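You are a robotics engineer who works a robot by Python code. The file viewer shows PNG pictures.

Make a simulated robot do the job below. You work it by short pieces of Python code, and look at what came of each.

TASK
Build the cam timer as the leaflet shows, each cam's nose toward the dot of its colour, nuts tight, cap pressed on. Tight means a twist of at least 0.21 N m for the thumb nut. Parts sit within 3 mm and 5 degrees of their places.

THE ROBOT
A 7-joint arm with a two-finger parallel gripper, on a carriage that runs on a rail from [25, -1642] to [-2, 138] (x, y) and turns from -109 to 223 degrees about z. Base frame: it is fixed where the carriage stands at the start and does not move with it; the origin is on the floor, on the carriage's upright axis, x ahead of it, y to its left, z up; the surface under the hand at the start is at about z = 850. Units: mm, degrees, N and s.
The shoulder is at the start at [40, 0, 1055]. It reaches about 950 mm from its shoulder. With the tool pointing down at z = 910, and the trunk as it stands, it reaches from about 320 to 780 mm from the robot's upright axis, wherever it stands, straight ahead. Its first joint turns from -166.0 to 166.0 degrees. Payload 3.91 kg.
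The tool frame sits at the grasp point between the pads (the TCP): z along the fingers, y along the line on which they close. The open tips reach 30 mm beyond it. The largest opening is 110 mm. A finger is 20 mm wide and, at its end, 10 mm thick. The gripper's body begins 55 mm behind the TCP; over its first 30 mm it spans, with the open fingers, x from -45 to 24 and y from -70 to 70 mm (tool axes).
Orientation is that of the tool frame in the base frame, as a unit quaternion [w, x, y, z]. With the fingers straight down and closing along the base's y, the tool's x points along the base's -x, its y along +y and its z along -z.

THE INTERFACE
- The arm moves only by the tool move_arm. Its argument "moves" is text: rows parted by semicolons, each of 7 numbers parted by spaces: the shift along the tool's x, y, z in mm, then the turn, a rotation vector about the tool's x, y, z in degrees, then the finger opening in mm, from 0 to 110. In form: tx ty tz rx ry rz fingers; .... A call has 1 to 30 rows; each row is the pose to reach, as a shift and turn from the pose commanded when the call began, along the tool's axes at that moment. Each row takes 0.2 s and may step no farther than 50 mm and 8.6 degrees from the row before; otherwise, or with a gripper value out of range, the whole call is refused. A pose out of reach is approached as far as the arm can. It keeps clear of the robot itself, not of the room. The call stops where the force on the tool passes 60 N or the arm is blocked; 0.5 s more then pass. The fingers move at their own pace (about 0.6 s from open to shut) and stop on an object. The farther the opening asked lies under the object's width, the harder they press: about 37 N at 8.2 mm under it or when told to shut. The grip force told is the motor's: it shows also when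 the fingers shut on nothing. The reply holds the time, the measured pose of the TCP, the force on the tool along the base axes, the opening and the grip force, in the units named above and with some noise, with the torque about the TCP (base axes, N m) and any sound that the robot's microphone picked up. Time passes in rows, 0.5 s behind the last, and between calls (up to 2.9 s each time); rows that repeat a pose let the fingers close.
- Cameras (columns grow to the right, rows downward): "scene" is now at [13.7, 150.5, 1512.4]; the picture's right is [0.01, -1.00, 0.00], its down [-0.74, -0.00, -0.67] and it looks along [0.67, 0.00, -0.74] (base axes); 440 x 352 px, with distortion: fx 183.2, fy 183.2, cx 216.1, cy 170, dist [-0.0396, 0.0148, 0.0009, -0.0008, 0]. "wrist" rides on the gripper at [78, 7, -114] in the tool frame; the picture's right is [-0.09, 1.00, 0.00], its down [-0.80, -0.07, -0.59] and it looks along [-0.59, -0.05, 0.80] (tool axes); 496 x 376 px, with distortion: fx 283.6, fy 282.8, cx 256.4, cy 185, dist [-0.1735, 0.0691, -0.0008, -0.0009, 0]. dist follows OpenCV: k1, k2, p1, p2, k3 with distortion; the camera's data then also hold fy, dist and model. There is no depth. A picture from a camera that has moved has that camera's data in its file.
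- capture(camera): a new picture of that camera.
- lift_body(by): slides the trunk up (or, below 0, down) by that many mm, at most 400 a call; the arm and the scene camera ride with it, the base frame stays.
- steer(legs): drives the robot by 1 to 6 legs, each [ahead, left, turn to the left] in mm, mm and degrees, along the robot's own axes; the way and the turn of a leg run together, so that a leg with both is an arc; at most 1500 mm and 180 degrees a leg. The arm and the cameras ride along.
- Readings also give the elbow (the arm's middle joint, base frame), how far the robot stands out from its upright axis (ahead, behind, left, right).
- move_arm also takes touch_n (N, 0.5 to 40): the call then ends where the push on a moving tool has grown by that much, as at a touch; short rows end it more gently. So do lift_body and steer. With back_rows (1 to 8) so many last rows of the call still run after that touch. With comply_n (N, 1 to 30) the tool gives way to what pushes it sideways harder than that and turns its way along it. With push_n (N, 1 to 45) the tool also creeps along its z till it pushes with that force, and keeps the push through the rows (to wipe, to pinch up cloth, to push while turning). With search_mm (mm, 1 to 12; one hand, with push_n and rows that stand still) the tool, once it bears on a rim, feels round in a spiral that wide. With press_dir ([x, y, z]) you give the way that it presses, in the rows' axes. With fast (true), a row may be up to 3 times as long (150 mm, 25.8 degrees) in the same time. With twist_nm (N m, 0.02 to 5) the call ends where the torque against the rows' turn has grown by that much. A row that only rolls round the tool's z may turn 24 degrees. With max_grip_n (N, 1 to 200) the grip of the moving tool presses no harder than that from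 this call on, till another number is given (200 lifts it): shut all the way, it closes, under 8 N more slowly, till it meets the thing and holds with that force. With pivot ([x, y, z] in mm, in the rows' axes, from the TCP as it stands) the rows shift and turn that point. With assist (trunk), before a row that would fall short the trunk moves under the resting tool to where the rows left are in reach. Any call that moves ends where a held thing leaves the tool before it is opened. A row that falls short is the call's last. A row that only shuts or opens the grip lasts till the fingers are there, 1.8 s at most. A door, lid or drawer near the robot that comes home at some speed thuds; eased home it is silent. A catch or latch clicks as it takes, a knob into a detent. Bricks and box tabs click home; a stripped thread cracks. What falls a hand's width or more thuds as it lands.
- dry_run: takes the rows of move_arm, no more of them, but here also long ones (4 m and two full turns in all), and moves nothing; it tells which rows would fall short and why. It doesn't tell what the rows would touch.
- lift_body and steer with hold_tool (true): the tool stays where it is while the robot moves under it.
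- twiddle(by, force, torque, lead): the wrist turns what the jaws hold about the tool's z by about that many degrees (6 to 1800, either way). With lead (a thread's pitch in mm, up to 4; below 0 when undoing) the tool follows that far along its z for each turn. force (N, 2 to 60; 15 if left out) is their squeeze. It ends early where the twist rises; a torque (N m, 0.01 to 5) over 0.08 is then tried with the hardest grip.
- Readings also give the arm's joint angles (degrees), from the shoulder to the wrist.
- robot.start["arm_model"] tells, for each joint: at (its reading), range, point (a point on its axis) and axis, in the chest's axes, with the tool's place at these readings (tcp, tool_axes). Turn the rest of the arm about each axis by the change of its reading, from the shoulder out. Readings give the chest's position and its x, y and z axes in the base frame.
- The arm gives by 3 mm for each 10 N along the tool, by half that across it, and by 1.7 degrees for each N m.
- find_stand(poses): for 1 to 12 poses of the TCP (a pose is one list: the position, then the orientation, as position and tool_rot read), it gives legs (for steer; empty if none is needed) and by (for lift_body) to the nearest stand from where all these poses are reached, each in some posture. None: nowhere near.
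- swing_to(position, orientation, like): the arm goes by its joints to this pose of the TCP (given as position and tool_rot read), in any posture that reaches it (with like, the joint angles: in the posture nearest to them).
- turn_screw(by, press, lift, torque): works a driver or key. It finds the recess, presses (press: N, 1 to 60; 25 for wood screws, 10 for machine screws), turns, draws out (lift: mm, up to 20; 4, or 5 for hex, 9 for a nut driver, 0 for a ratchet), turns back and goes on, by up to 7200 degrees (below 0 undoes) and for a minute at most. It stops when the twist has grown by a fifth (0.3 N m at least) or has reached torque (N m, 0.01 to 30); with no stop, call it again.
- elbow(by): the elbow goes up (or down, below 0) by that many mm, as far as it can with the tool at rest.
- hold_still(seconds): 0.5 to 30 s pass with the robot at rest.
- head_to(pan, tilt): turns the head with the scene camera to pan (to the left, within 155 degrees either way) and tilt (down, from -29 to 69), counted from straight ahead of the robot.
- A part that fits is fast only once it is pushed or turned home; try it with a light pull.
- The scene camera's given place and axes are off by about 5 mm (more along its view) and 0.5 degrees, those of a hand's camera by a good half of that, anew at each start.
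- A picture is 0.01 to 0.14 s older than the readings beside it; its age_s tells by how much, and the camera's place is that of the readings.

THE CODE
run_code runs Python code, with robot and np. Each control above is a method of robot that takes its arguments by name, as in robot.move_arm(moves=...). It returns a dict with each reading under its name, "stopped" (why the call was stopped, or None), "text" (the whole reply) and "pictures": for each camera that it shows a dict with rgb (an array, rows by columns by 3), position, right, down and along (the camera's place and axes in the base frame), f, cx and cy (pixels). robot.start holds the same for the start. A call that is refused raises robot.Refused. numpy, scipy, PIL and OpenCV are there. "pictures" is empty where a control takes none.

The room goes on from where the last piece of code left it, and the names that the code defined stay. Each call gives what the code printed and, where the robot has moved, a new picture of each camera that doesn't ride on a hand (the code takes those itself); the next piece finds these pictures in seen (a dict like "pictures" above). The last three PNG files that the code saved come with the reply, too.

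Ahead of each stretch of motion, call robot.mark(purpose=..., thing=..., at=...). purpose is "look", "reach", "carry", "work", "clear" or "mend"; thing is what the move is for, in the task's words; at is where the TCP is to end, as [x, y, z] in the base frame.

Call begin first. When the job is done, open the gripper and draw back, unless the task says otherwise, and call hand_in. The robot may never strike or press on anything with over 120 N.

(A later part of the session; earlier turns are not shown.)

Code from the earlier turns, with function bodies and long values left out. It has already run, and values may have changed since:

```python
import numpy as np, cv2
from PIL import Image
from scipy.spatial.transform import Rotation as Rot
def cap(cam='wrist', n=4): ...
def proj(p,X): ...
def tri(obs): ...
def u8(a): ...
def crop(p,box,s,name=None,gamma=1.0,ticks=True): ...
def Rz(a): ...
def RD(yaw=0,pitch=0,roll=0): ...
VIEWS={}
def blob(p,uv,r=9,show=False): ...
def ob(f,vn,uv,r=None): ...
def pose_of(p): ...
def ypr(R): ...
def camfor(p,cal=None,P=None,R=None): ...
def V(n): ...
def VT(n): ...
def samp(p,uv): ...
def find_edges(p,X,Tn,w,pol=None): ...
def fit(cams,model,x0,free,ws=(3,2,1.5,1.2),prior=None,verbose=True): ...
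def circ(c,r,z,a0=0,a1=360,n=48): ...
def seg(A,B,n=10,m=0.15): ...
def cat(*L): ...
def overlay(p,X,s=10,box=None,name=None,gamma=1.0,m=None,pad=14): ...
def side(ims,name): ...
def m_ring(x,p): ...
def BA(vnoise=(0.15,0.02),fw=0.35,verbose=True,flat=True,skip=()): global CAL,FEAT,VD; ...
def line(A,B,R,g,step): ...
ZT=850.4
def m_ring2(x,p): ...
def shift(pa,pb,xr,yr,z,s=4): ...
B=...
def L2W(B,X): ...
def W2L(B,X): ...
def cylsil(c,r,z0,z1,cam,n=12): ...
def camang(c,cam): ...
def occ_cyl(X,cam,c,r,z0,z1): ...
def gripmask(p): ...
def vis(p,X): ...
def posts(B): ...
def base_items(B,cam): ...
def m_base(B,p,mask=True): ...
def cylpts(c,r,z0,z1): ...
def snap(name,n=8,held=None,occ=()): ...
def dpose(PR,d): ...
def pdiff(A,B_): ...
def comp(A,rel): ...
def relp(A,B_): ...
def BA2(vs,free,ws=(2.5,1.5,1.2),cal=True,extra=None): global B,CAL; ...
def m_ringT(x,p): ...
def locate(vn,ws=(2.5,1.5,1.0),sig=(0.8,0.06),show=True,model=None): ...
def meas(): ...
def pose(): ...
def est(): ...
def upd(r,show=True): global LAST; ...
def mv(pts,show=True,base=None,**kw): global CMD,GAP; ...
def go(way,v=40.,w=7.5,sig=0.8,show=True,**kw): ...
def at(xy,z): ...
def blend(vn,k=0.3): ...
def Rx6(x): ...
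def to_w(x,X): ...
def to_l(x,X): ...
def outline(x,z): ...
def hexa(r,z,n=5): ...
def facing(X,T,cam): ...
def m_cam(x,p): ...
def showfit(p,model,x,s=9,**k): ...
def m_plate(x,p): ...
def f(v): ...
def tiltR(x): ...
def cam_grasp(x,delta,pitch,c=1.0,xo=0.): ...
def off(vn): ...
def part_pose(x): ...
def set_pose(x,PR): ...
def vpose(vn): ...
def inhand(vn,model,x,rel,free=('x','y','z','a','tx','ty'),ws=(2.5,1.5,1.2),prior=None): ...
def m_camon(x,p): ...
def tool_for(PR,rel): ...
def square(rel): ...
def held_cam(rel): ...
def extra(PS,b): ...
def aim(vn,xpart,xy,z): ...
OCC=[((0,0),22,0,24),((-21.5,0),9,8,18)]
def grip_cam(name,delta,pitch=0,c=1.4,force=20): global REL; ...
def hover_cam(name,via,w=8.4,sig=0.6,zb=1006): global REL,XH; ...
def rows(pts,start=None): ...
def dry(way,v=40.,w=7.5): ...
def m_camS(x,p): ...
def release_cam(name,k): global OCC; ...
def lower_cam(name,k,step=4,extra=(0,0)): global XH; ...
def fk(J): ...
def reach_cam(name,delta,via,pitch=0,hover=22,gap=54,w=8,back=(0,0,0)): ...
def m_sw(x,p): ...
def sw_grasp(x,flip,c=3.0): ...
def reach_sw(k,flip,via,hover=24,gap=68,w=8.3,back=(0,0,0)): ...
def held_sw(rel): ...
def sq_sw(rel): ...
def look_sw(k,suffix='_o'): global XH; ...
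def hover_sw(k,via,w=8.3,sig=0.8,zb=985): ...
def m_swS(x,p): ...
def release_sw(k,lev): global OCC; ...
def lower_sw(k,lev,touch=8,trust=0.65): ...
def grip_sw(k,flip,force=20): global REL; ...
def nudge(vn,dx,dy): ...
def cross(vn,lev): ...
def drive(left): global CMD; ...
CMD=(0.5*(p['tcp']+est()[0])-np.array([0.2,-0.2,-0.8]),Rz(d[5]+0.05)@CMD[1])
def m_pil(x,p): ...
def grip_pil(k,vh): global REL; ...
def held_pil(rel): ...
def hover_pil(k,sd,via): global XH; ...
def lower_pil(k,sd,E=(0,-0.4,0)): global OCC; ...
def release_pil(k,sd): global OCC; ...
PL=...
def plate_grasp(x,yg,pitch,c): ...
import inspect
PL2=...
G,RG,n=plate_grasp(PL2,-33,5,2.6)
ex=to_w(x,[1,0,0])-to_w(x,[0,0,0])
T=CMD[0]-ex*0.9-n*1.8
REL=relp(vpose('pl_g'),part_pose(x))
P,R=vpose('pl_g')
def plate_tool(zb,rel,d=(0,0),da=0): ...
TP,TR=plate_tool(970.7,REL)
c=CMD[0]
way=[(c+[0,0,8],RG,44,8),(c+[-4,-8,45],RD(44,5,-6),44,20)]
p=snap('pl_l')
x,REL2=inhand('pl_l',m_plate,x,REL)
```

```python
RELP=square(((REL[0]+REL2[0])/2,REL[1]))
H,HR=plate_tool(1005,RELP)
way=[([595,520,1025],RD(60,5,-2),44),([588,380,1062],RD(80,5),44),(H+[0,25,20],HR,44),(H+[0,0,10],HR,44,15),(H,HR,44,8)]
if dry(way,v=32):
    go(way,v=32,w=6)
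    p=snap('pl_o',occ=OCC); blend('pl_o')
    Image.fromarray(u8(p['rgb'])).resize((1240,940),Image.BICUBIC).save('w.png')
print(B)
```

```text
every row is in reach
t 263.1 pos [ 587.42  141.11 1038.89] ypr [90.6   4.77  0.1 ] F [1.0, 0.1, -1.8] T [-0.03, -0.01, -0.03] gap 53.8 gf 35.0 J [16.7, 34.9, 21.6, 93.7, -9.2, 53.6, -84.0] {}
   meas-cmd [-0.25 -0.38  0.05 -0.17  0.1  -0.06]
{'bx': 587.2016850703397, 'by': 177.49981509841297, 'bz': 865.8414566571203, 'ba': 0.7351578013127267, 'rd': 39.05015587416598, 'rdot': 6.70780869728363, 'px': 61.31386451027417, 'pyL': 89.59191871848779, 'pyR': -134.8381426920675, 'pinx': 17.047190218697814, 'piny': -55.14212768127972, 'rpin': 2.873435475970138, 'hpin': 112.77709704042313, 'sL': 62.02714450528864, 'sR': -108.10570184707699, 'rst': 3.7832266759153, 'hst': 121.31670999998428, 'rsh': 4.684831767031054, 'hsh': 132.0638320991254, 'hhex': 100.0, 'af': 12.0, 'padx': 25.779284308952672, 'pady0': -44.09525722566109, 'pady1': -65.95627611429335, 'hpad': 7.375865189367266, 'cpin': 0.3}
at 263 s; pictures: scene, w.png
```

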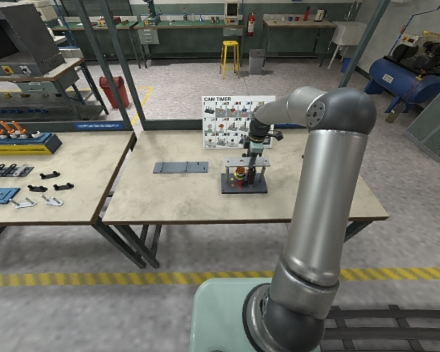

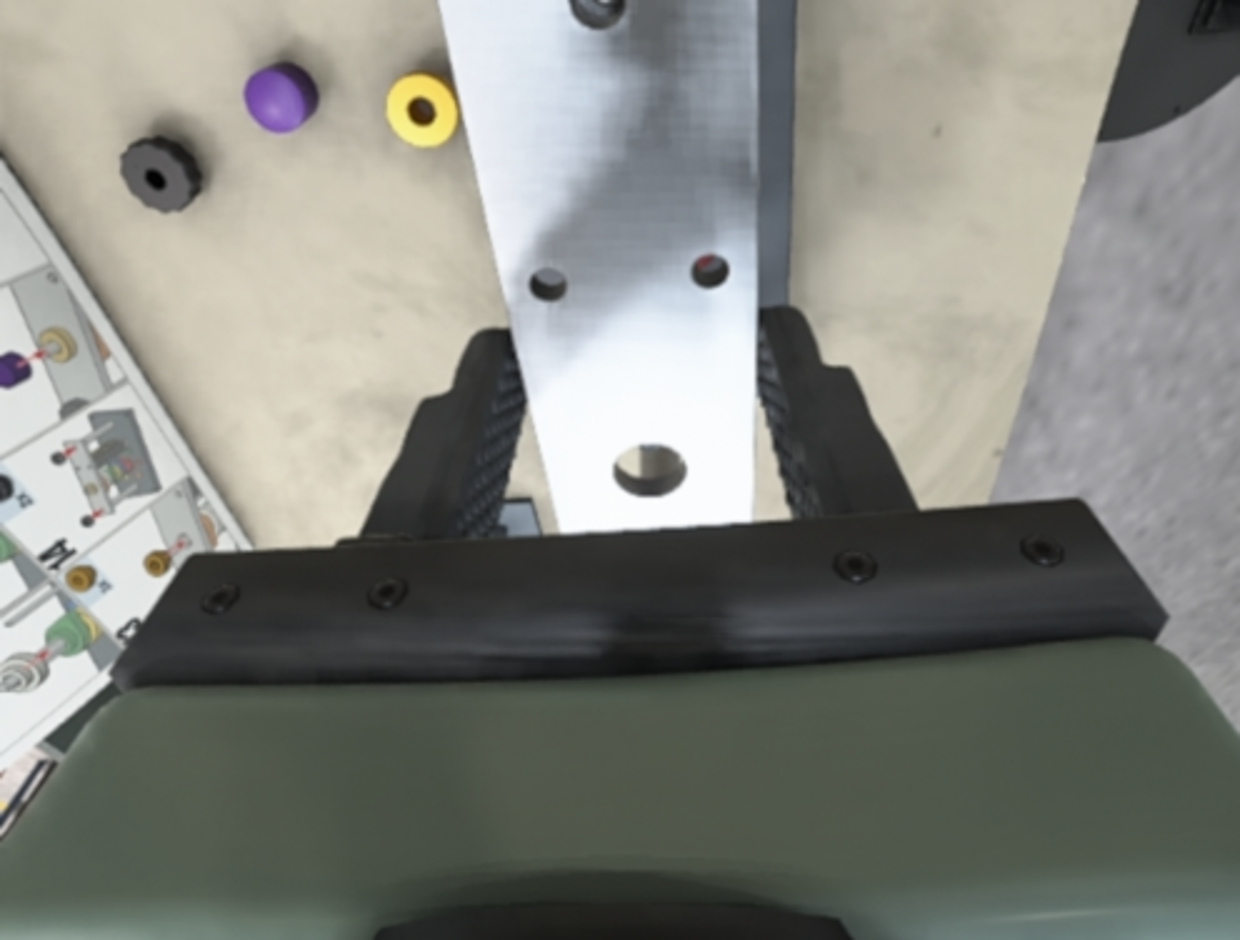

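```python
x,r3=inhand('pl_o',m_plate,x,RELP)
def m_tops(y,p):
    L=[circ((0,0),B['rsh'],B['hsh'],n=20),circ((0,B['sR']),B['rst']-0.5,B['hst'],n=20),circ((B['pinx'],B['piny']),B['rpin'],B['hpin'],n=16),circ((-B['pinx'],B['piny']),B['rpin'],B['hpin'],n=16)]
    return L2W(B,np.vstack([a[0] for a in L]))
H,HR=plate_tool(990.0,RELP)
r=mv(line(CMD[0],H+off('pl_o')*0.5,HR,44,3),touch_n=4)
p=snap('pl_d',n=12,occ=OCC); blend('pl_d')
x,r3=inhand('pl_d',m_plate,x,RELP)
c=V('pl_d')
def ov(c,X,box,s):
    im=crop(c,box,s)
    for u,v in proj(c,X): cv2.circle(im,(int(round((u-box[0])*s)),int(round((v-box[1])*s))),1,(255,0,255),-1)
    return im
X=m_tops(None,c)
Image.fromarray(np.vstack([np.hstack([ov(c,X,(220,-2,260,18),14),crop(c,(220,-2,260,18),14)]),np.hstack([ov(c,X,(240,168,280,203),14),crop(c,(240,168,280,203),14)]),ov(c,X,(210,98,290,126),14)])).save('f.png')
Image.fromarray(u8(p['rgb'])).resize((1240,940),Image.BICUBIC).save('w.png')
```

```text
{'x': 587.07, 'y': 177.15, 'z': 1012.92, 'a': 0.7, 'tx': -0.16, 'ty': 0.03} n 96 med 0.18
  in hand [-33.62  -0.    28.88] change [ 0.03 -0.05  0.03  0.04  0.04 -0.01]
t 264.6 pos [ 587.71  141.98 1023.57] ypr [90.54  4.76  0.03] F [-0.6, -0.2, -2.1] T [-0.01, 0.02, 0.05] gap 53.8 gf 34.8 J [16.5, 36.1, 21.3, 94.2, -9.7, 51.9, -83.8] {}
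   meas-cmd [-0.04  0.36 -0.25 -0.19  0.03 -0.12]
{'x': 587.32, 'y': 177.77, 'z': 997.77, 'a': 0.67, 'tx': -0.21, 'ty': -0.24} n 95 med 0.16
  in hand [-33.6    0.03  28.8 ] change [ 0.06 -0.02 -0.04  0.25  0.08 -0.04]
at 265 s; pictures: scene, f.png, w.png
```

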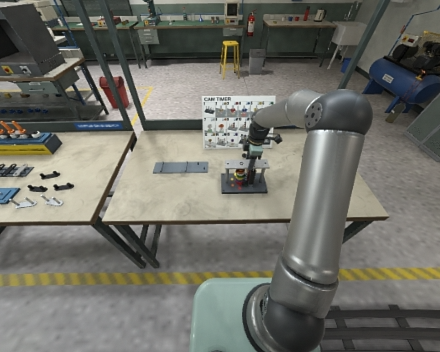

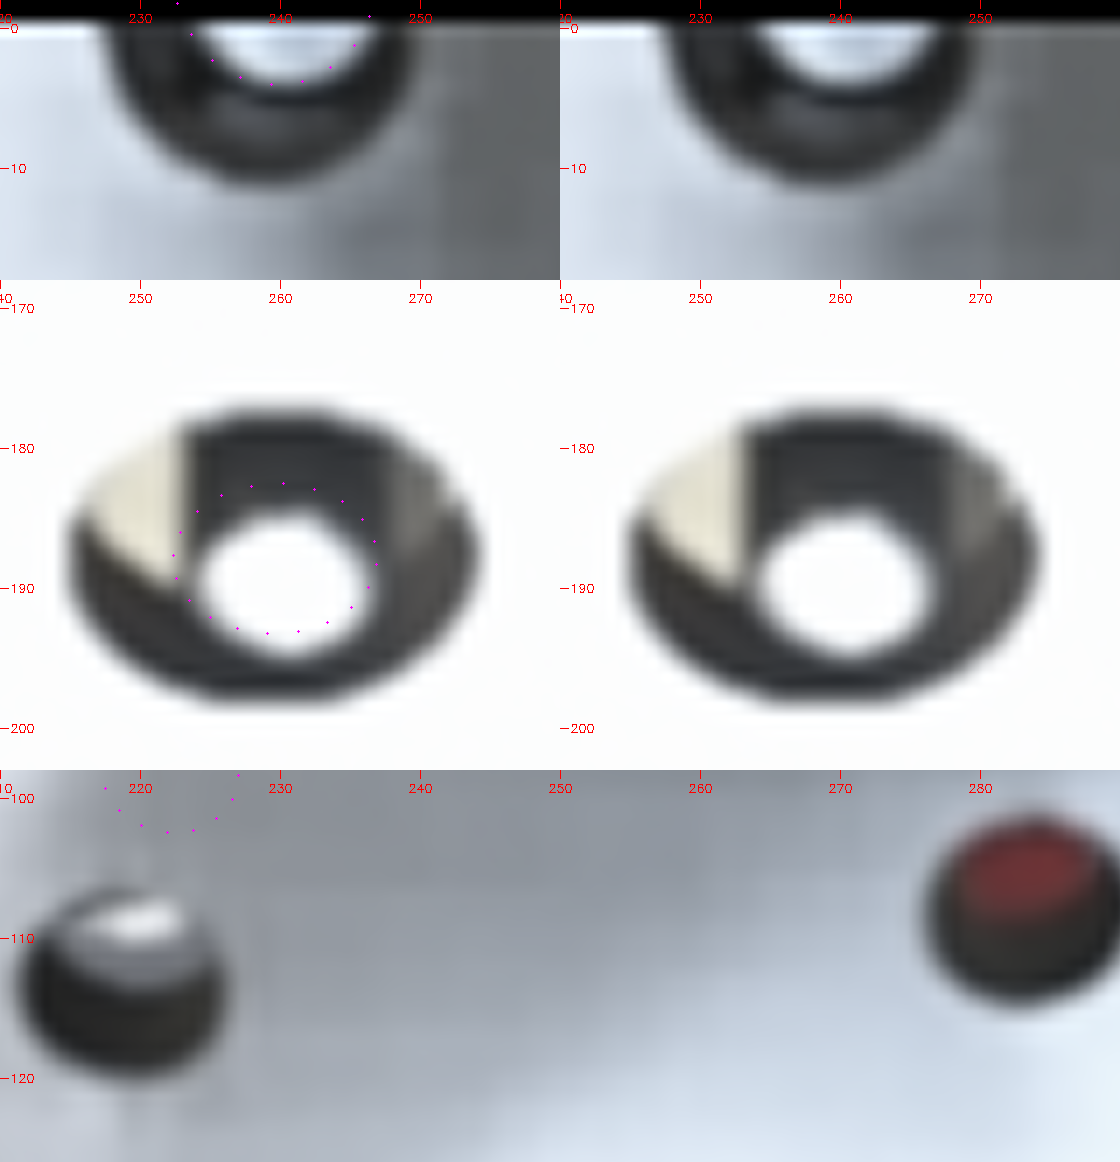

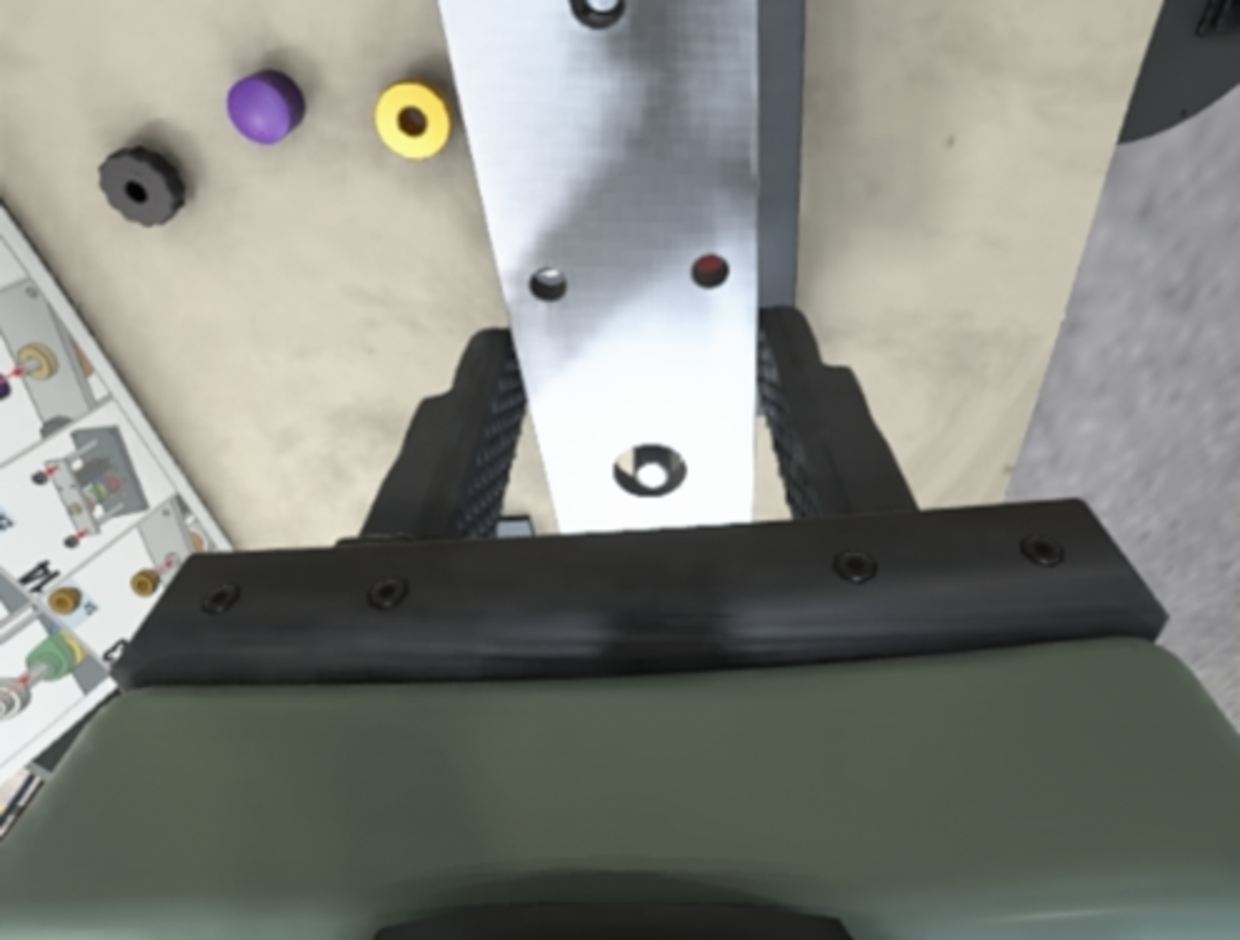

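```python
c=CMD[0]+np.array([-0.35,-0.1,0]); R=CMD[1]
pts=[(c+[0,0,-1],R,44)]+line(c+[0,0,-1],c+[0,0,-6],R,44,1.0)+line(c+[0,0,-6],c+[0,0,-21.5],R,44,1.3)
r=mv(pts,touch_n=7)
p=snap('pl_s',n=12,occ=OCC); blend('pl_s')
x,r3=inhand('pl_s',m_plate,x,RELP)
Image.fromarray(u8(p['rgb'])).resize((1240,940),Image.BICUBIC).save('w.png')
```

```text
t 268.5 pos [ 586.92  141.05 1003.18] ypr [90.5   5.2   0.05] F [-1.0, 0.6, 1.4] T [0.36, 0.04, 0.05] gap 53.8 gf 35.4 J [16.6, 37.8, 21.1, 95.1, -9.9, 49.5, -83.9] {}
   meas-cmd [-0.49 -0.47  0.85  0.26  0.05 -0.16]
{'x': 586.64, 'y': 176.87, 'z': 977.68, 'a': 0.71, 'tx': 0.26, 'ty': 0.07} n 88 med 0.24
  in hand [-33.29   0.07  28.33] change [ 0.37  0.02 -0.52 -0.05 -0.08 -0.08]
at 269 s; pictures: scene, w.png
```

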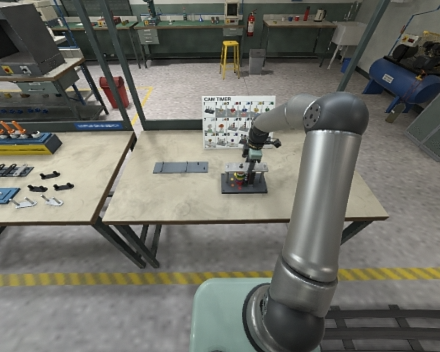

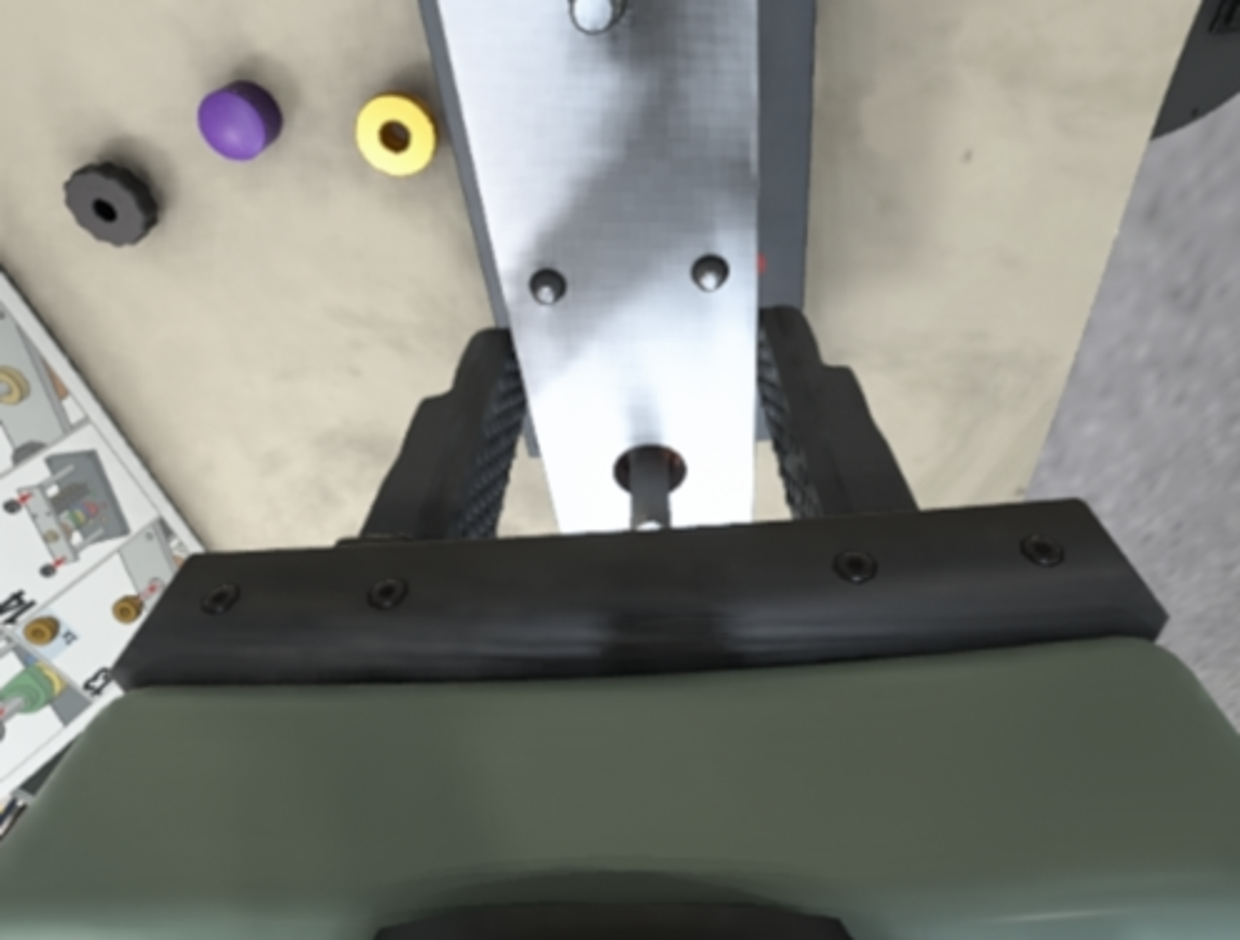

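```python
robot.mark(purpose='clear',thing='top plate',at=[float(CMD[0][0]),float(CMD[0][1]),1050.])
r=mv([(CMD[0],CMD[1],58),(CMD[0]+[0,0,0.5],CMD[1],64)])
p=snap('pl_r',n=12,occ=OCC); blend('pl_r')
OCC_PL=[((xx,yy),14.5,104,113) for xx in (-13,13) for yy in np.arange(-110,70,8.)]
VIEWS['pl_r']['occ']=OCC+OCC_PL
locate('pl_r')
x=fit([V('pl_r')],m_plate,x,['x','y','z','a','tx','ty'],ws=(2.5,1.5,1.2))
Image.fromarray(u8(p['rgb'])).resize((1240,940),Image.BICUBIC).save('w.png')
```

```text
t 269.5 pos [ 587.47  140.69 1002.64] ypr [90.53  4.73  0.05] F [-0.9, 0.0, 0.1] T [0.0, 0.0, 0.01] gap 64.4 gf 0.0 J [16.2, 37.8, 20.8, 95.1, -10.3, 49.4, -83.5] {}
   meas-cmd [ 0.06 -0.83 -0.18 -0.21  0.05 -0.13]
pl_r true [ 587.61  141.87 1002.44] [90.64  4.88  0.02] -cmd [ 0.2   0.35 -0.38 -0.06  0.02 -0.02] n 32 med 0.29
{'x': 587.2, 'y': 177.56, 'z': 978.66, 'a': 0.79, 'tx': 0.48, 'ty': 0.14} n 98 med 0.16
at 270 s; pictures: scene, w.png
```

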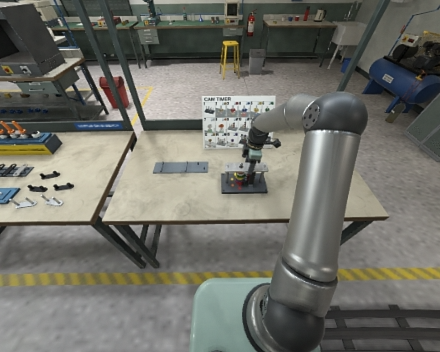

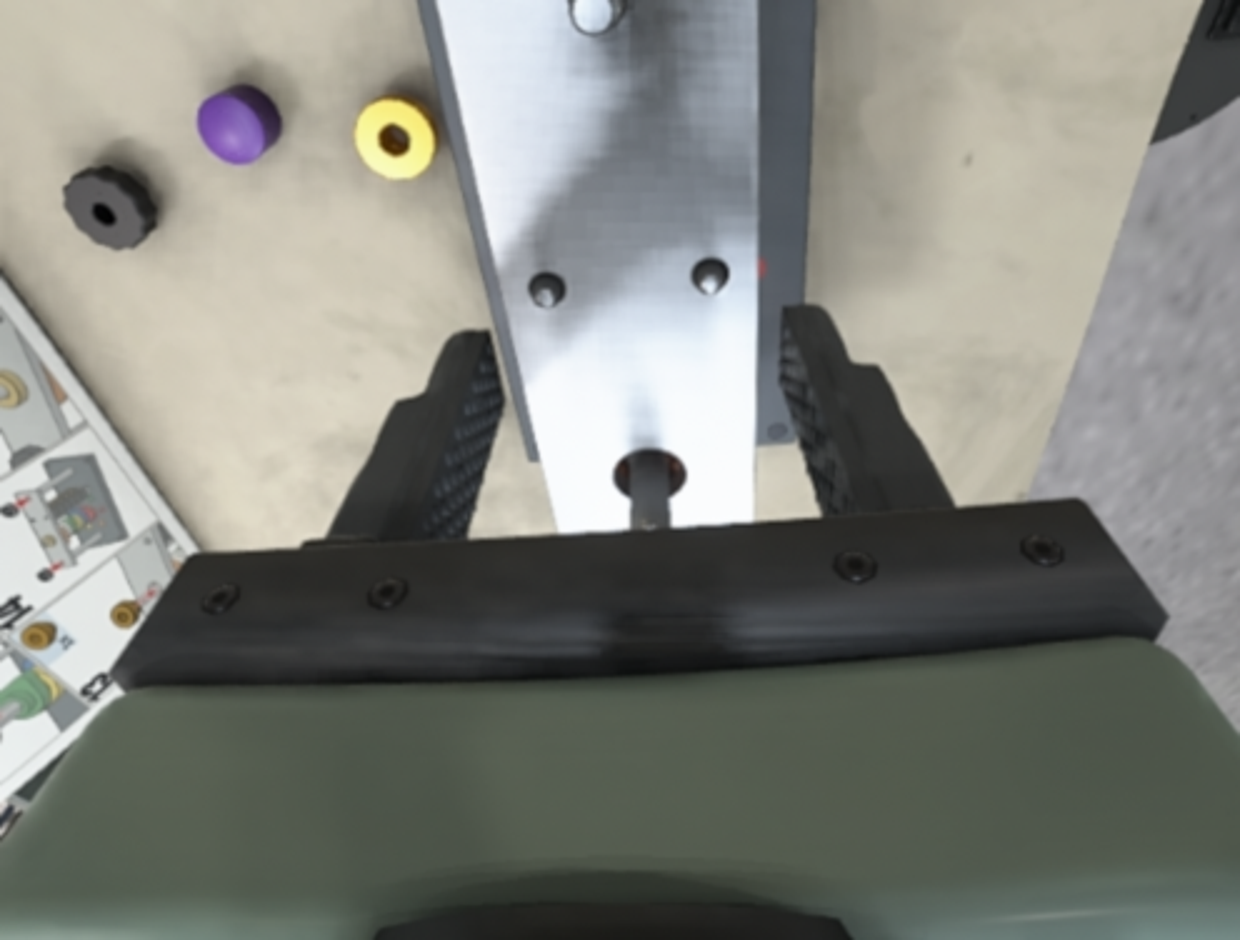

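```python
def tiles(names,X,half=22,s=7,ncol=4,Xs=None,gamma=1.0):
    ims=[]
    for vn in names:
        c=V(vn); u,v=proj(c,np.array(X,float))
        if not(0<u<496 and 0<v<376): continue
        box=(int(u)-half,int(v)-half,int(u)+half,int(v)+half); im=crop(c,box,s,gamma=gamma)
        if Xs is not None:
            Y=Xs(c) if callable(Xs) else Xs
            for a,b in proj(c,Y): cv2.circle(im,(int(round((a-box[0])*s)),int(round((b-box[1])*s))),1,(255,0,255),-1)
        cv2.putText(im,vn,(5,im.shape[0]-6),0,0.6,(0,0,255),2); ims.append(im)
    while len(ims)%ncol: ims.append(np.zeros_like(ims[0]))
    return np.vstack([np.hstack(ims[i:i+ncol]) for i in range(0,len(ims),ncol)])
names=['W1','W3','blue_o','yellow_o','green_o','orange_o','sw5_o','sw4_o','sw2_o','sw6_o','p1_o','p1_d','p2_o','pl_o','pl_d','pl_r']
Image.fromarray(tiles(names,(666,116,862),half=26,s=6)).save('a.png')
Image.fromarray(tiles(names,(720,106,862),half=26,s=6)).save('b.png')
Image.fromarray(tiles(names,(788,128,858),half=26,s=6,gamma=0.6)).save('c.png')
```

```text
at 270 s; pictures: a.png, b.png, c.png
```

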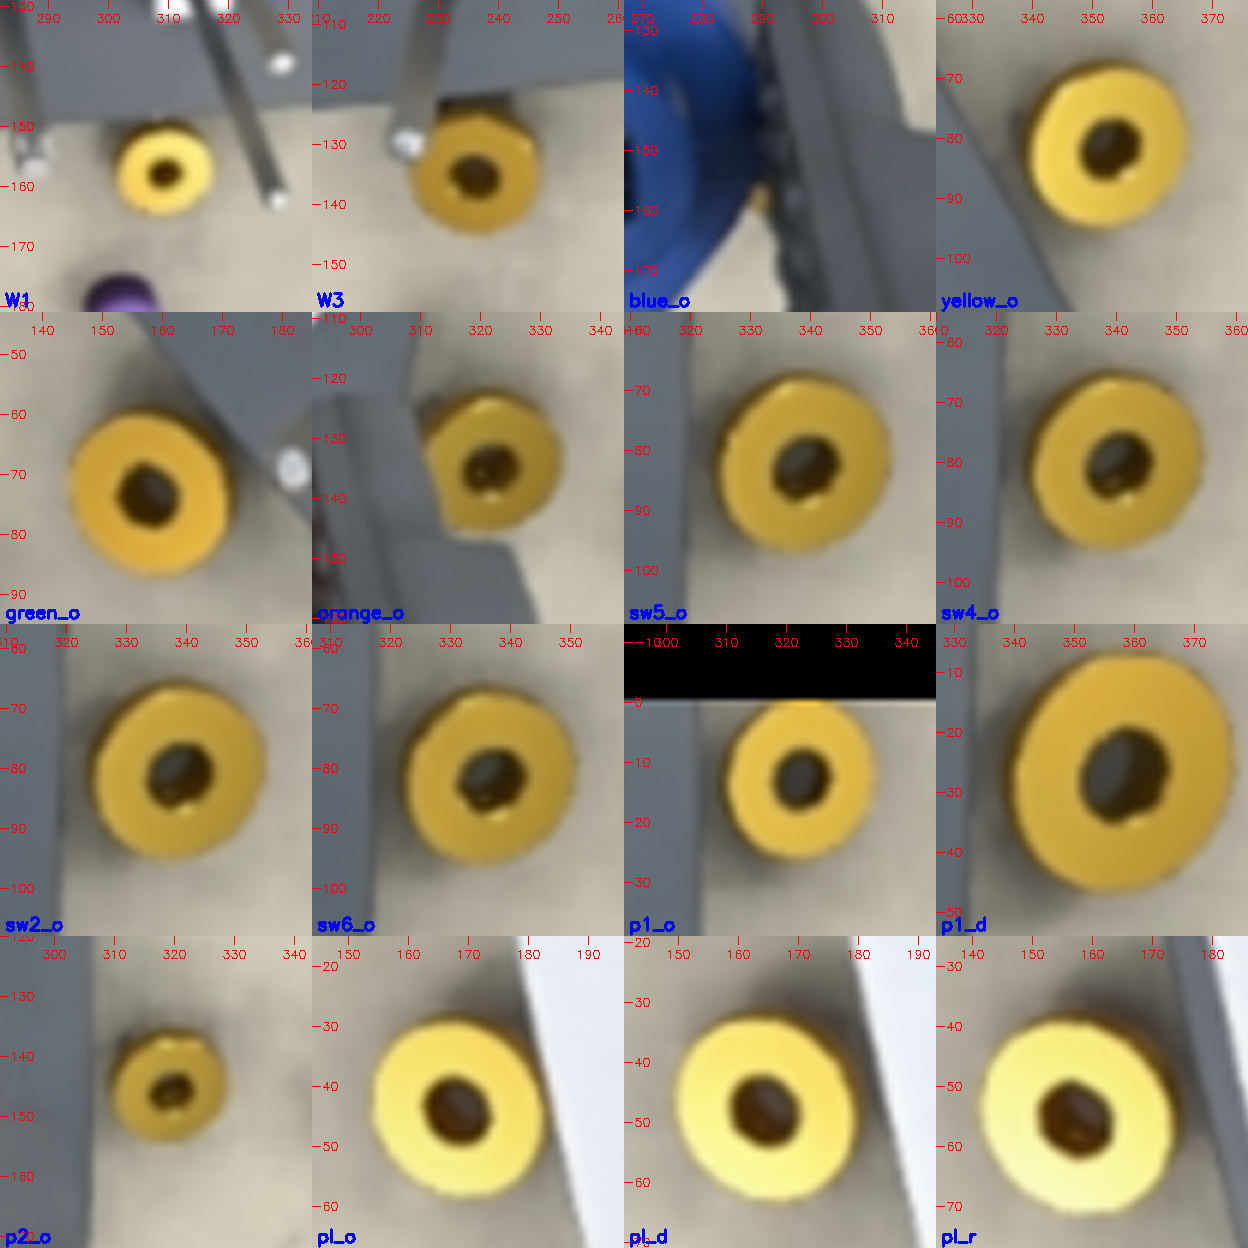

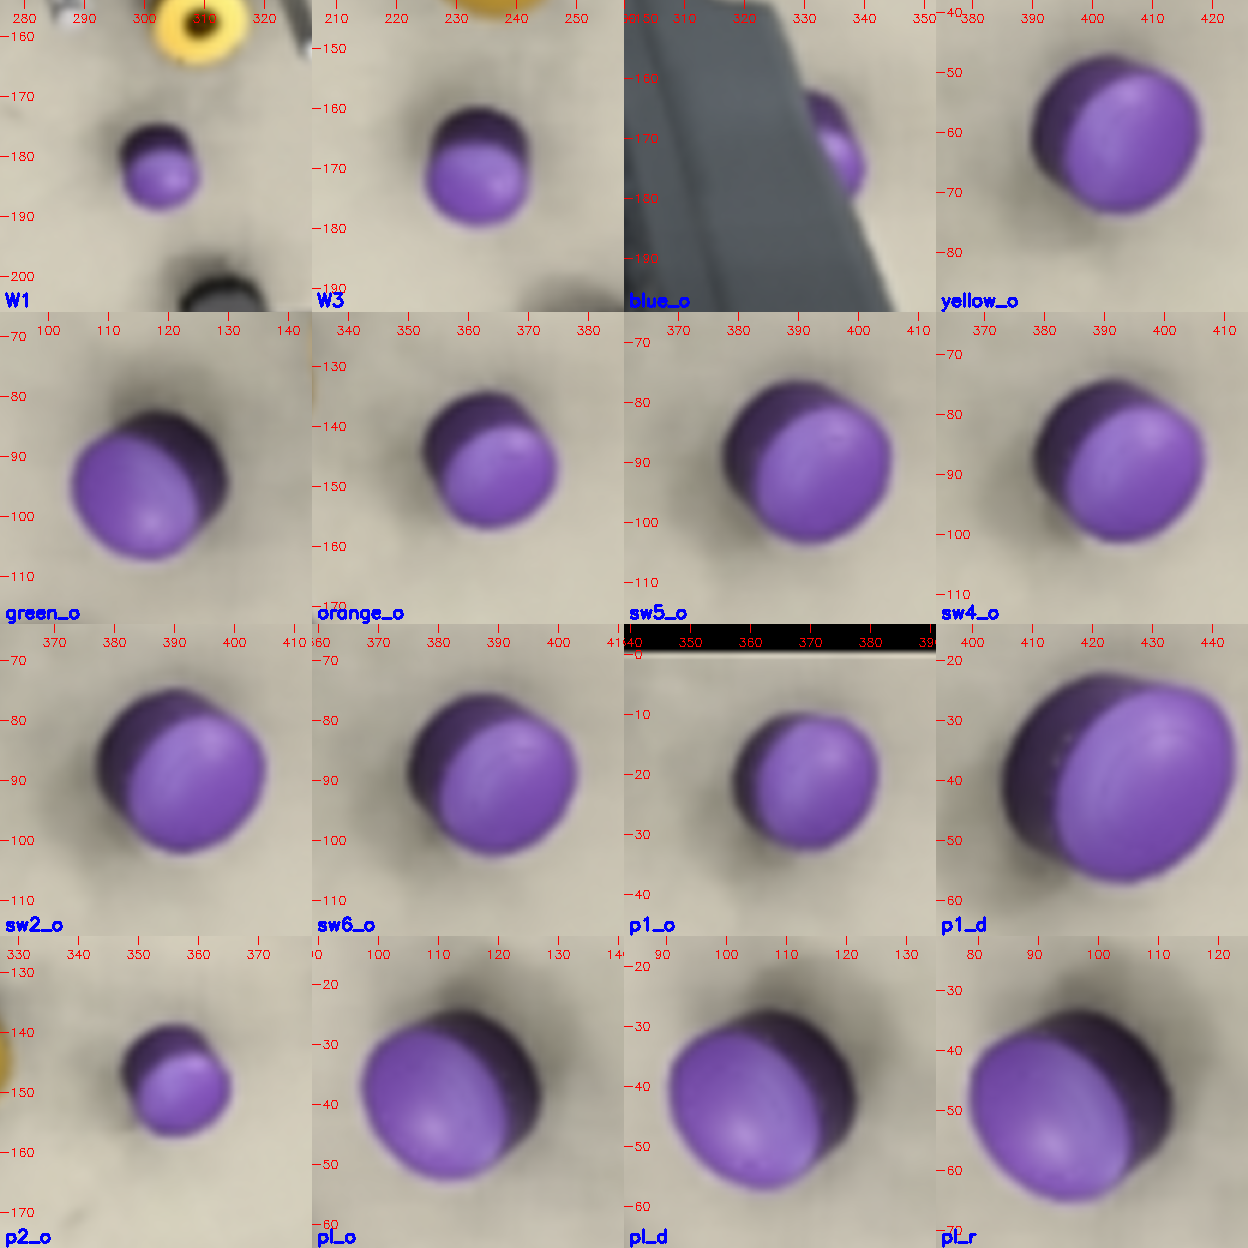

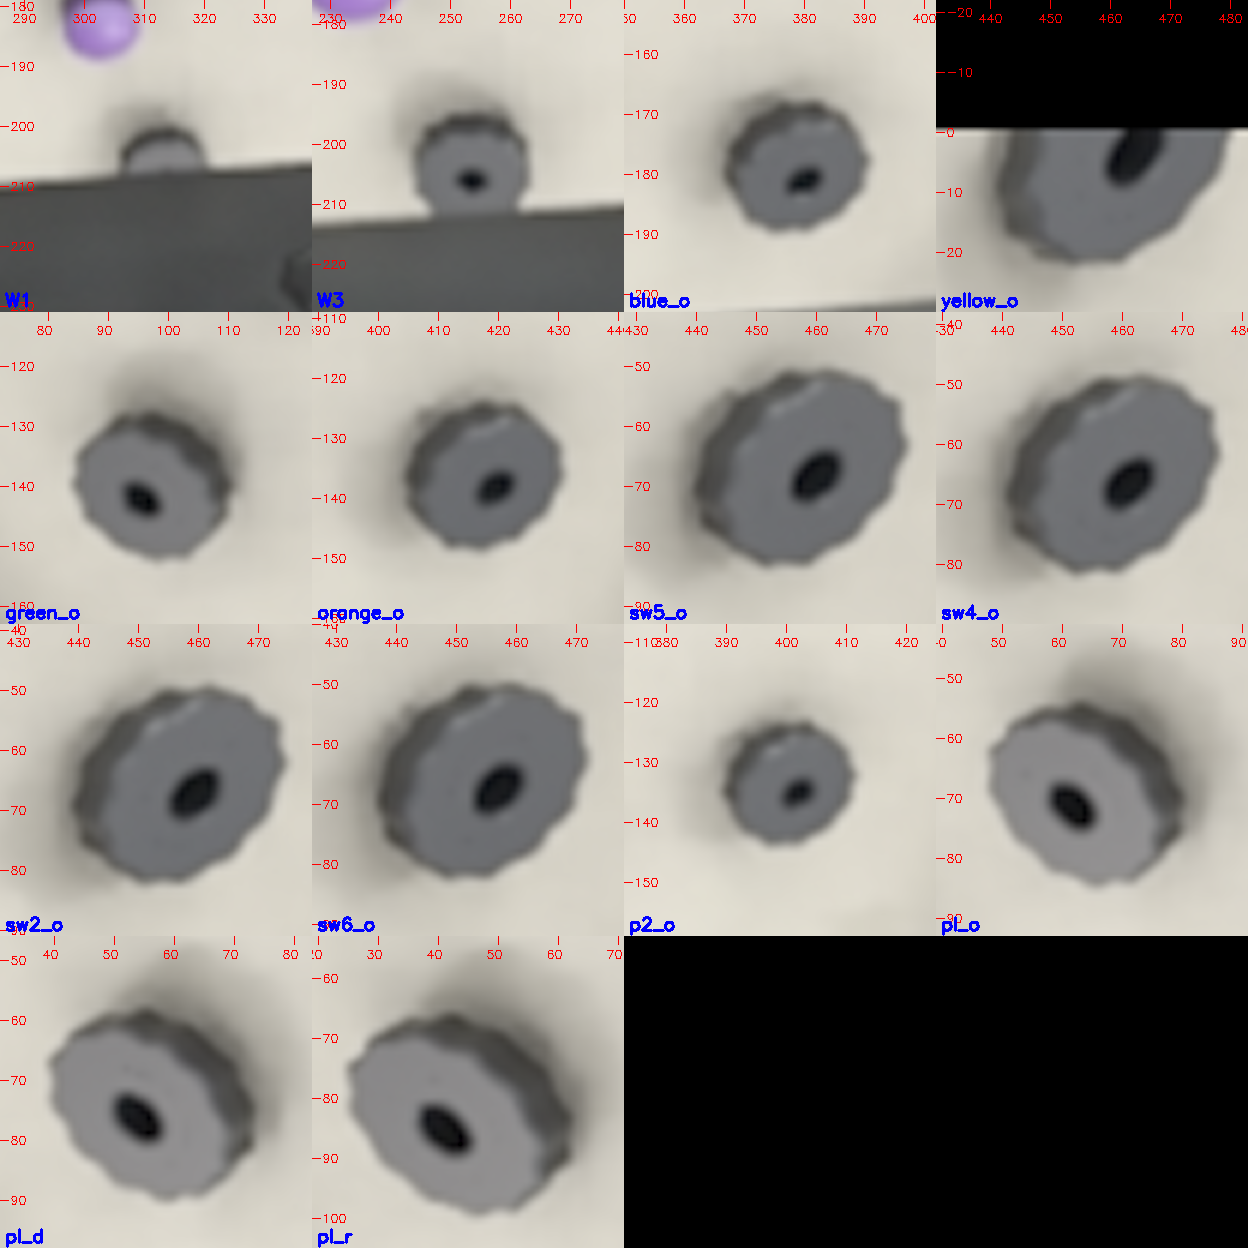

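```python
def m_tn(x,p):
    cam=p['position']; c=(x['x'],x['y']); a=np.degrees(np.arctan2(cam[1]-c[1],cam[0]-c[0]))
    L=[circ(c,x['ri'],x['z'],n=24),circ(c,x['ro'],x['z'],a+100,a+260,n=24)]
    X=np.vstack([l[0] for l in L]);T=np.vstack([l[1] for l in L]); return X,T,vis(p,X)*1.0
vs=['yellow_o','green_o','sw5_o','sw4_o','sw2_o','sw6_o','p1_o','p1_d','p2_o','pl_r','W1']
TN=fit([V(v) for v in vs],m_tn,dict(x=666,y=116,z=864,ro=13,ri=5),['x','y','z','ro','ri'],ws=(4,2.5,1.5,1))
vs2=['blue_o','green_o','orange_o','sw5_o','sw4_o','sw2_o','sw6_o','p2_o','pl_r','pl_d']
def m_hole(x,p):
    X,T=circ((x['x'],x['y']),x['ri'],x['z'],n=24); return X,T,vis(p,X)*1.0
X,res=tri([(V('green_o'),(95.5,142)),(V('sw5_o'),(460,68.5)),(V('pl_r'),(41,85)),(V('orange_o'),(419.5,138)),(V('blue_o'),(380,181))]); print(X,res)
N1=fit([V(v) for v in vs2],m_hole,dict(x=X[0],y=X[1],z=X[2],ri=4),['x','y','z','ri'],ws=(2,1.5,1))
def m_cap(x,p):
    cam=p['position']; c=(x['x'],x['y']); a=np.degrees(np.arctan2(cam[1]-c[1],cam[0]-c[0]))
    L=[circ(c,x['ro'],x['z'],a-70,a+70,n=16),circ(c,x['rb'],x['zb'],a-70,a+70,n=16),circ(c,x['ro'],x['z'],a+100,a+260,n=16)]
    X=np.vstack([l[0] for l in L]);T=np.vstack([l[1] for l in L]); return X,T,vis(p,X)*1.0
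vs3=['yellow_o','green_o','orange_o','sw5_o','sw4_o','sw2_o','sw6_o','p1_o','p1_d','p2_o','pl_r','W3']
CP=fit([V(v) for v in vs3],m_cap,dict(x=720,y=106,z=862,ro=11,rb=11,zb=ZT),['x','y','z','ro','rb'],ws=(4,2.5,1.5,1))
Image.fromarray(tiles(['green_o','sw5_o','p1_d','pl_r','p2_r','p2_d','W3','p2_o'],(666,116,862),half=26,s=6,gamma=0.8,Xs=lambda c:m_tn(TN,c)[0])).save('a.png')
Image.fromarray(tiles(['green_o','sw5_o','p1_d','pl_r'],(720,106,862),half=26,s=6,Xs=lambda c:m_cap(CP,c)[0])).save('b.png')
Image.fromarray(tiles(['green_o','sw5_o','p2_d','pl_r'],(788,128,858),half=26,s=6,gamma=0.6,Xs=np.vstack([circ((N1['x'],N1['y']),r,z,n=30)[0] for r,z in ((N1['ri'],N1['z']),(16,N1['z']),(16,ZT))]))).save('c.png')
```

```text
{'x': 668.62, 'y': 117.69, 'z': 865.57, 'ro': 13.87, 'ri': 5.31} n 510 med 0.23
[788.16 129.4  866.82] [array([0.3 , 0.12]), array([ 0.12, -0.59]), array([-0.03, -0.35]), array([0.24, 0.33]), array([-0.23,  0.17])]
{'x': 787.64, 'y': 129.28, 'z': 867.48, 'ri': 3.97} n 240 med 0.31
{'x': 725.57, 'y': 106.31, 'z': 855.29, 'ro': 13.89, 'rb': 11.84} n 416 med 0.25
at 270 s; pictures: a.png, b.png, c.png
```

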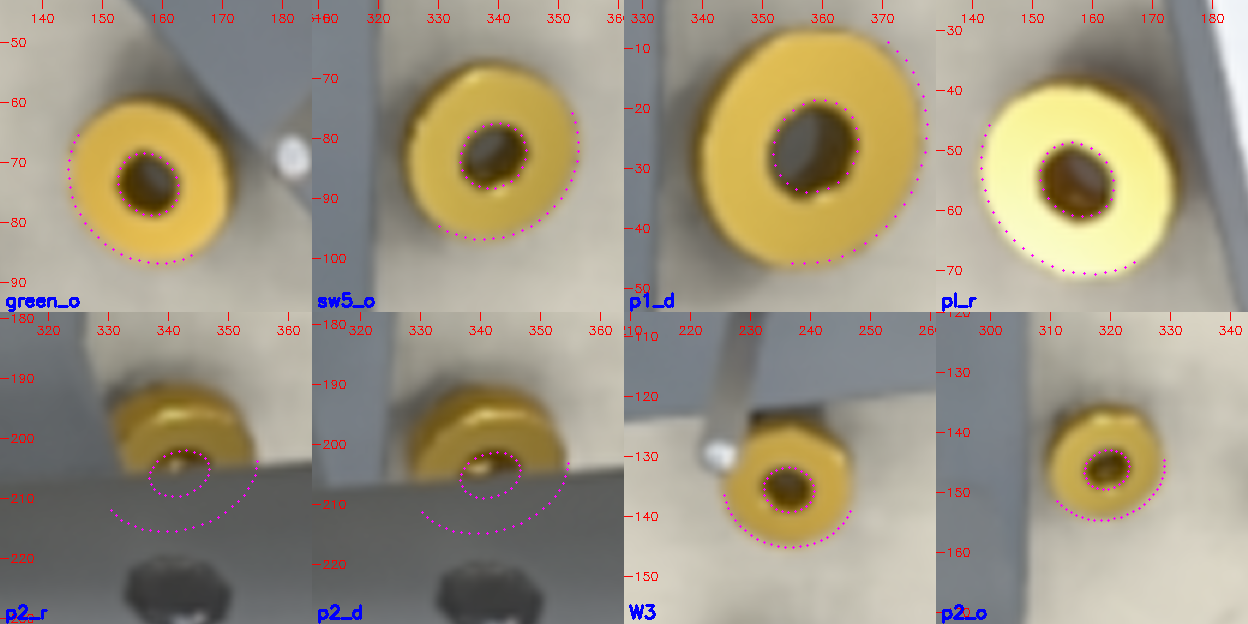

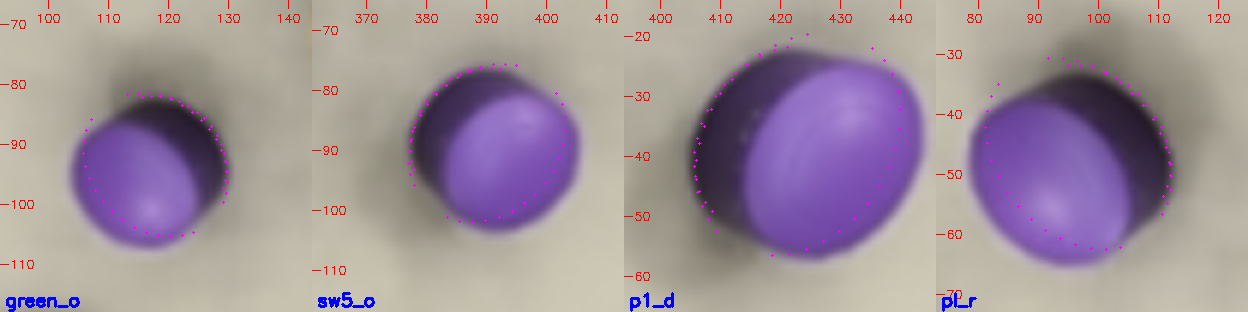

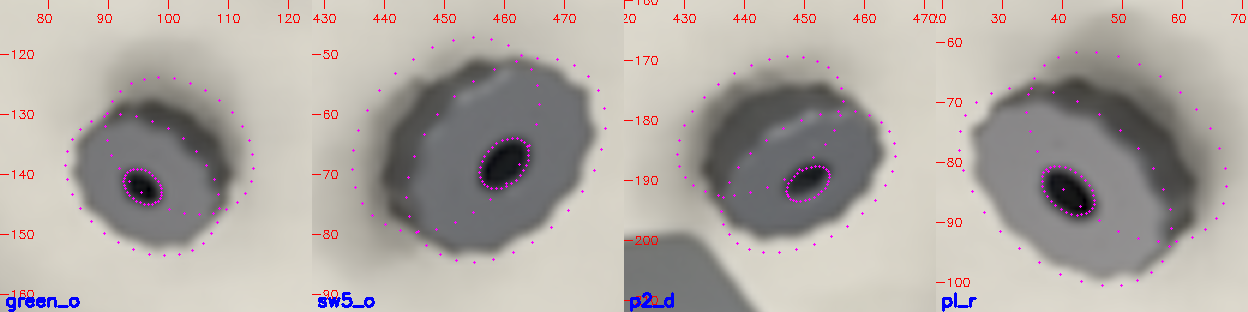

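```python
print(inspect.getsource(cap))
ps=cap('scene',16)
P,R=vpose('pl_r')
uv=proj(ps,P); print(uv,proj(ps,P+R@np.array([78,7,-114.])))
box=(int(uv[0])-35,int(uv[1])-55,int(uv[0])+45,int(uv[1])+40)
im=crop(ps,box,12,gamma=0.7)
pts=[(78,7,-114),(0,0,0),(0,0,30)]+[(a,b,c) for a in (-45,24) for b in (-70,70) for c in (-55,-85)]
for q in pts:
    u,v=proj(ps,P+R@np.array(q,float)); cv2.circle(im,(int((u-box[0])*12),int((v-box[1])*12)),4,(255,0,255),-1)
Image.fromarray(im).save('a.png')
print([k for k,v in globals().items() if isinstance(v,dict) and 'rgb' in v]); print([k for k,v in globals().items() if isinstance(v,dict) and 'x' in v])
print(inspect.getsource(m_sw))
import glob; print(glob.glob('*.png'))
```

```text
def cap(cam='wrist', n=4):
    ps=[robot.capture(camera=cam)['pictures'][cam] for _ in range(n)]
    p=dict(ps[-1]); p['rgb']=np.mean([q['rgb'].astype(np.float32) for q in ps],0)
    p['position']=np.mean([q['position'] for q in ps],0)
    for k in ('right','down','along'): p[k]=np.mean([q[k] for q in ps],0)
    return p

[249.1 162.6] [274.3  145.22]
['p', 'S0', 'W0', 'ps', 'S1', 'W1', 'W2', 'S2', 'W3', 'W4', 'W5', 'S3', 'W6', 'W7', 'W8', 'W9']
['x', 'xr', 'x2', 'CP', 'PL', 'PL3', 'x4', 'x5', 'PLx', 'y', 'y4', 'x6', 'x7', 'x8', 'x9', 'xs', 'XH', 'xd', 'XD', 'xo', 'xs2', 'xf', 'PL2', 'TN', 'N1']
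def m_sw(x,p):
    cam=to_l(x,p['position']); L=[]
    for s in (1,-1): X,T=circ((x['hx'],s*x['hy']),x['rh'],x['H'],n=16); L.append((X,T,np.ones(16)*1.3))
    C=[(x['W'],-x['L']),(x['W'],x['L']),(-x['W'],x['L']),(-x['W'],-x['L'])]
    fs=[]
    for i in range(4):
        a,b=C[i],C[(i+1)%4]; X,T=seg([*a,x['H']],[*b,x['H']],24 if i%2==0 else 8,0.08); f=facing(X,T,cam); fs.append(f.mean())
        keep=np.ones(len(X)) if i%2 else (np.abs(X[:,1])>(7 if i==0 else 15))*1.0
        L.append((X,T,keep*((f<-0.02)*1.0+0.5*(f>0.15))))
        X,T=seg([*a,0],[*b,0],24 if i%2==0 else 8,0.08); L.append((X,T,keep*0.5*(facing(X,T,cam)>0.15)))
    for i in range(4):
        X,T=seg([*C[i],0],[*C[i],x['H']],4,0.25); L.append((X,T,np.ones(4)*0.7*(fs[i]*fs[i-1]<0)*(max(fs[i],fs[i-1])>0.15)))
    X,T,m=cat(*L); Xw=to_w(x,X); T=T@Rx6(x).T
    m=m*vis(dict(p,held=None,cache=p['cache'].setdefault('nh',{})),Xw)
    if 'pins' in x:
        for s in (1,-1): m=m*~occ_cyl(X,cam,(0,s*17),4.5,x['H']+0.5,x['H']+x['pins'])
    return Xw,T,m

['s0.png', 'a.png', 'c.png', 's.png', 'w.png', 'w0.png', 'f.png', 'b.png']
at 270 s; pictures: a.png
```

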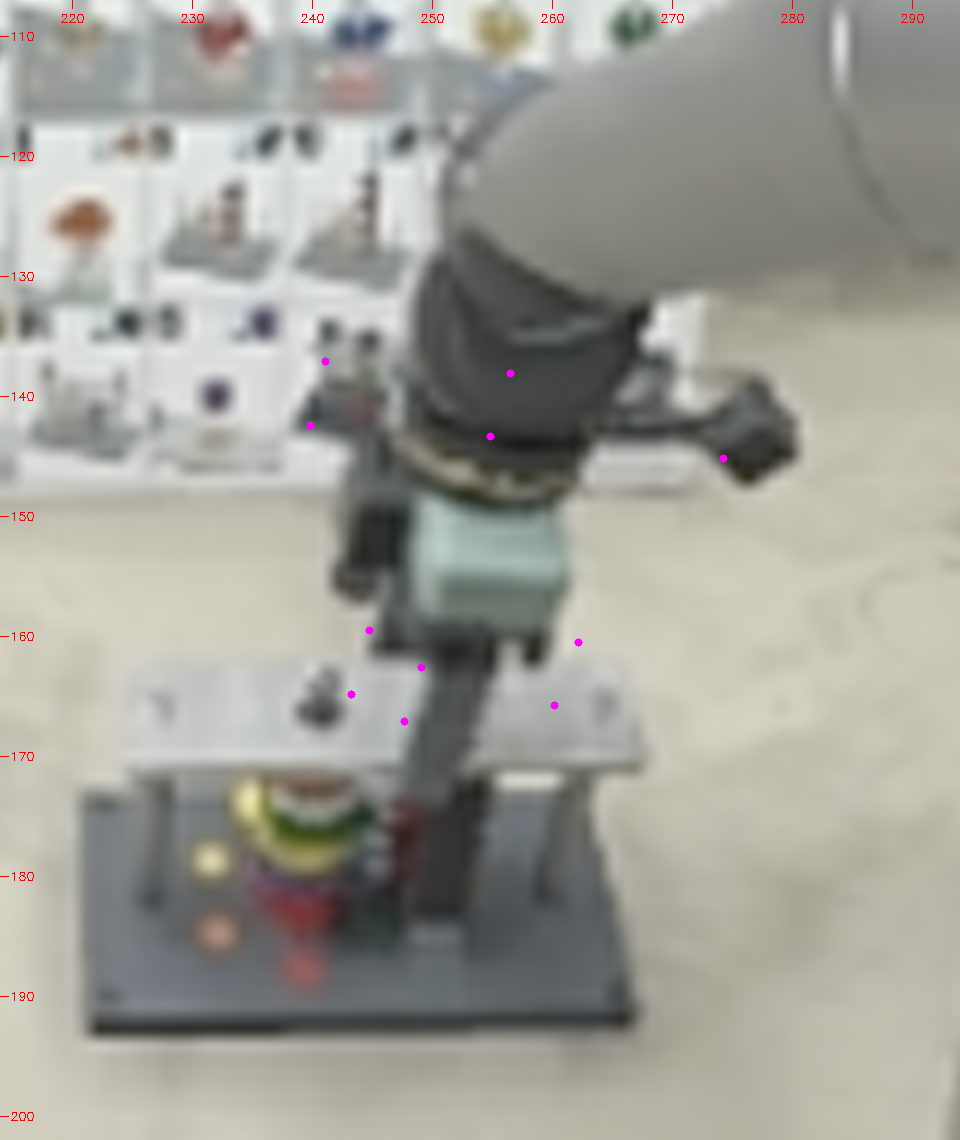

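```python
OCC_ALL=OCC+OCC_PL
GT=np.array([TN['x'],TN['y'],TN['z']-5+30])
way=[(at(CMD[0]+[0,-2,0],1038),RD(90,3),62),([632,128,1044],RD(52),50),(at(GT+[4,0,0],1005),RD(12),42),(at(GT,968),RD(0),40,25)]
if dry(way):
    robot.mark(purpose='reach',thing='thumb nut',at=[float(v) for v in GT])
    go(way)
    p=snap('tn_h',occ=OCC_ALL); blend('tn_h')
    Image.fromarray(u8(p['rgb'])).resize((1240,940),Image.BICUBIC).save('w.png')
```

```text
every row is in reach
t 273.1 pos [667.62 118.07 967.67] ypr [-0.16  0.21  0.11] F [-0.7, 0.2, 0.3] T [0.0, -0.03, 0.01] gap 40.6 gf 0.1 J [0.4, 49.7, -2.2, 75.5, 2.3, 54.7, -3.1] {}
   meas-cmd [-1.    0.38 -0.33  0.11 -0.21 -0.16]
at 273 s; pictures: scene, w.png
```

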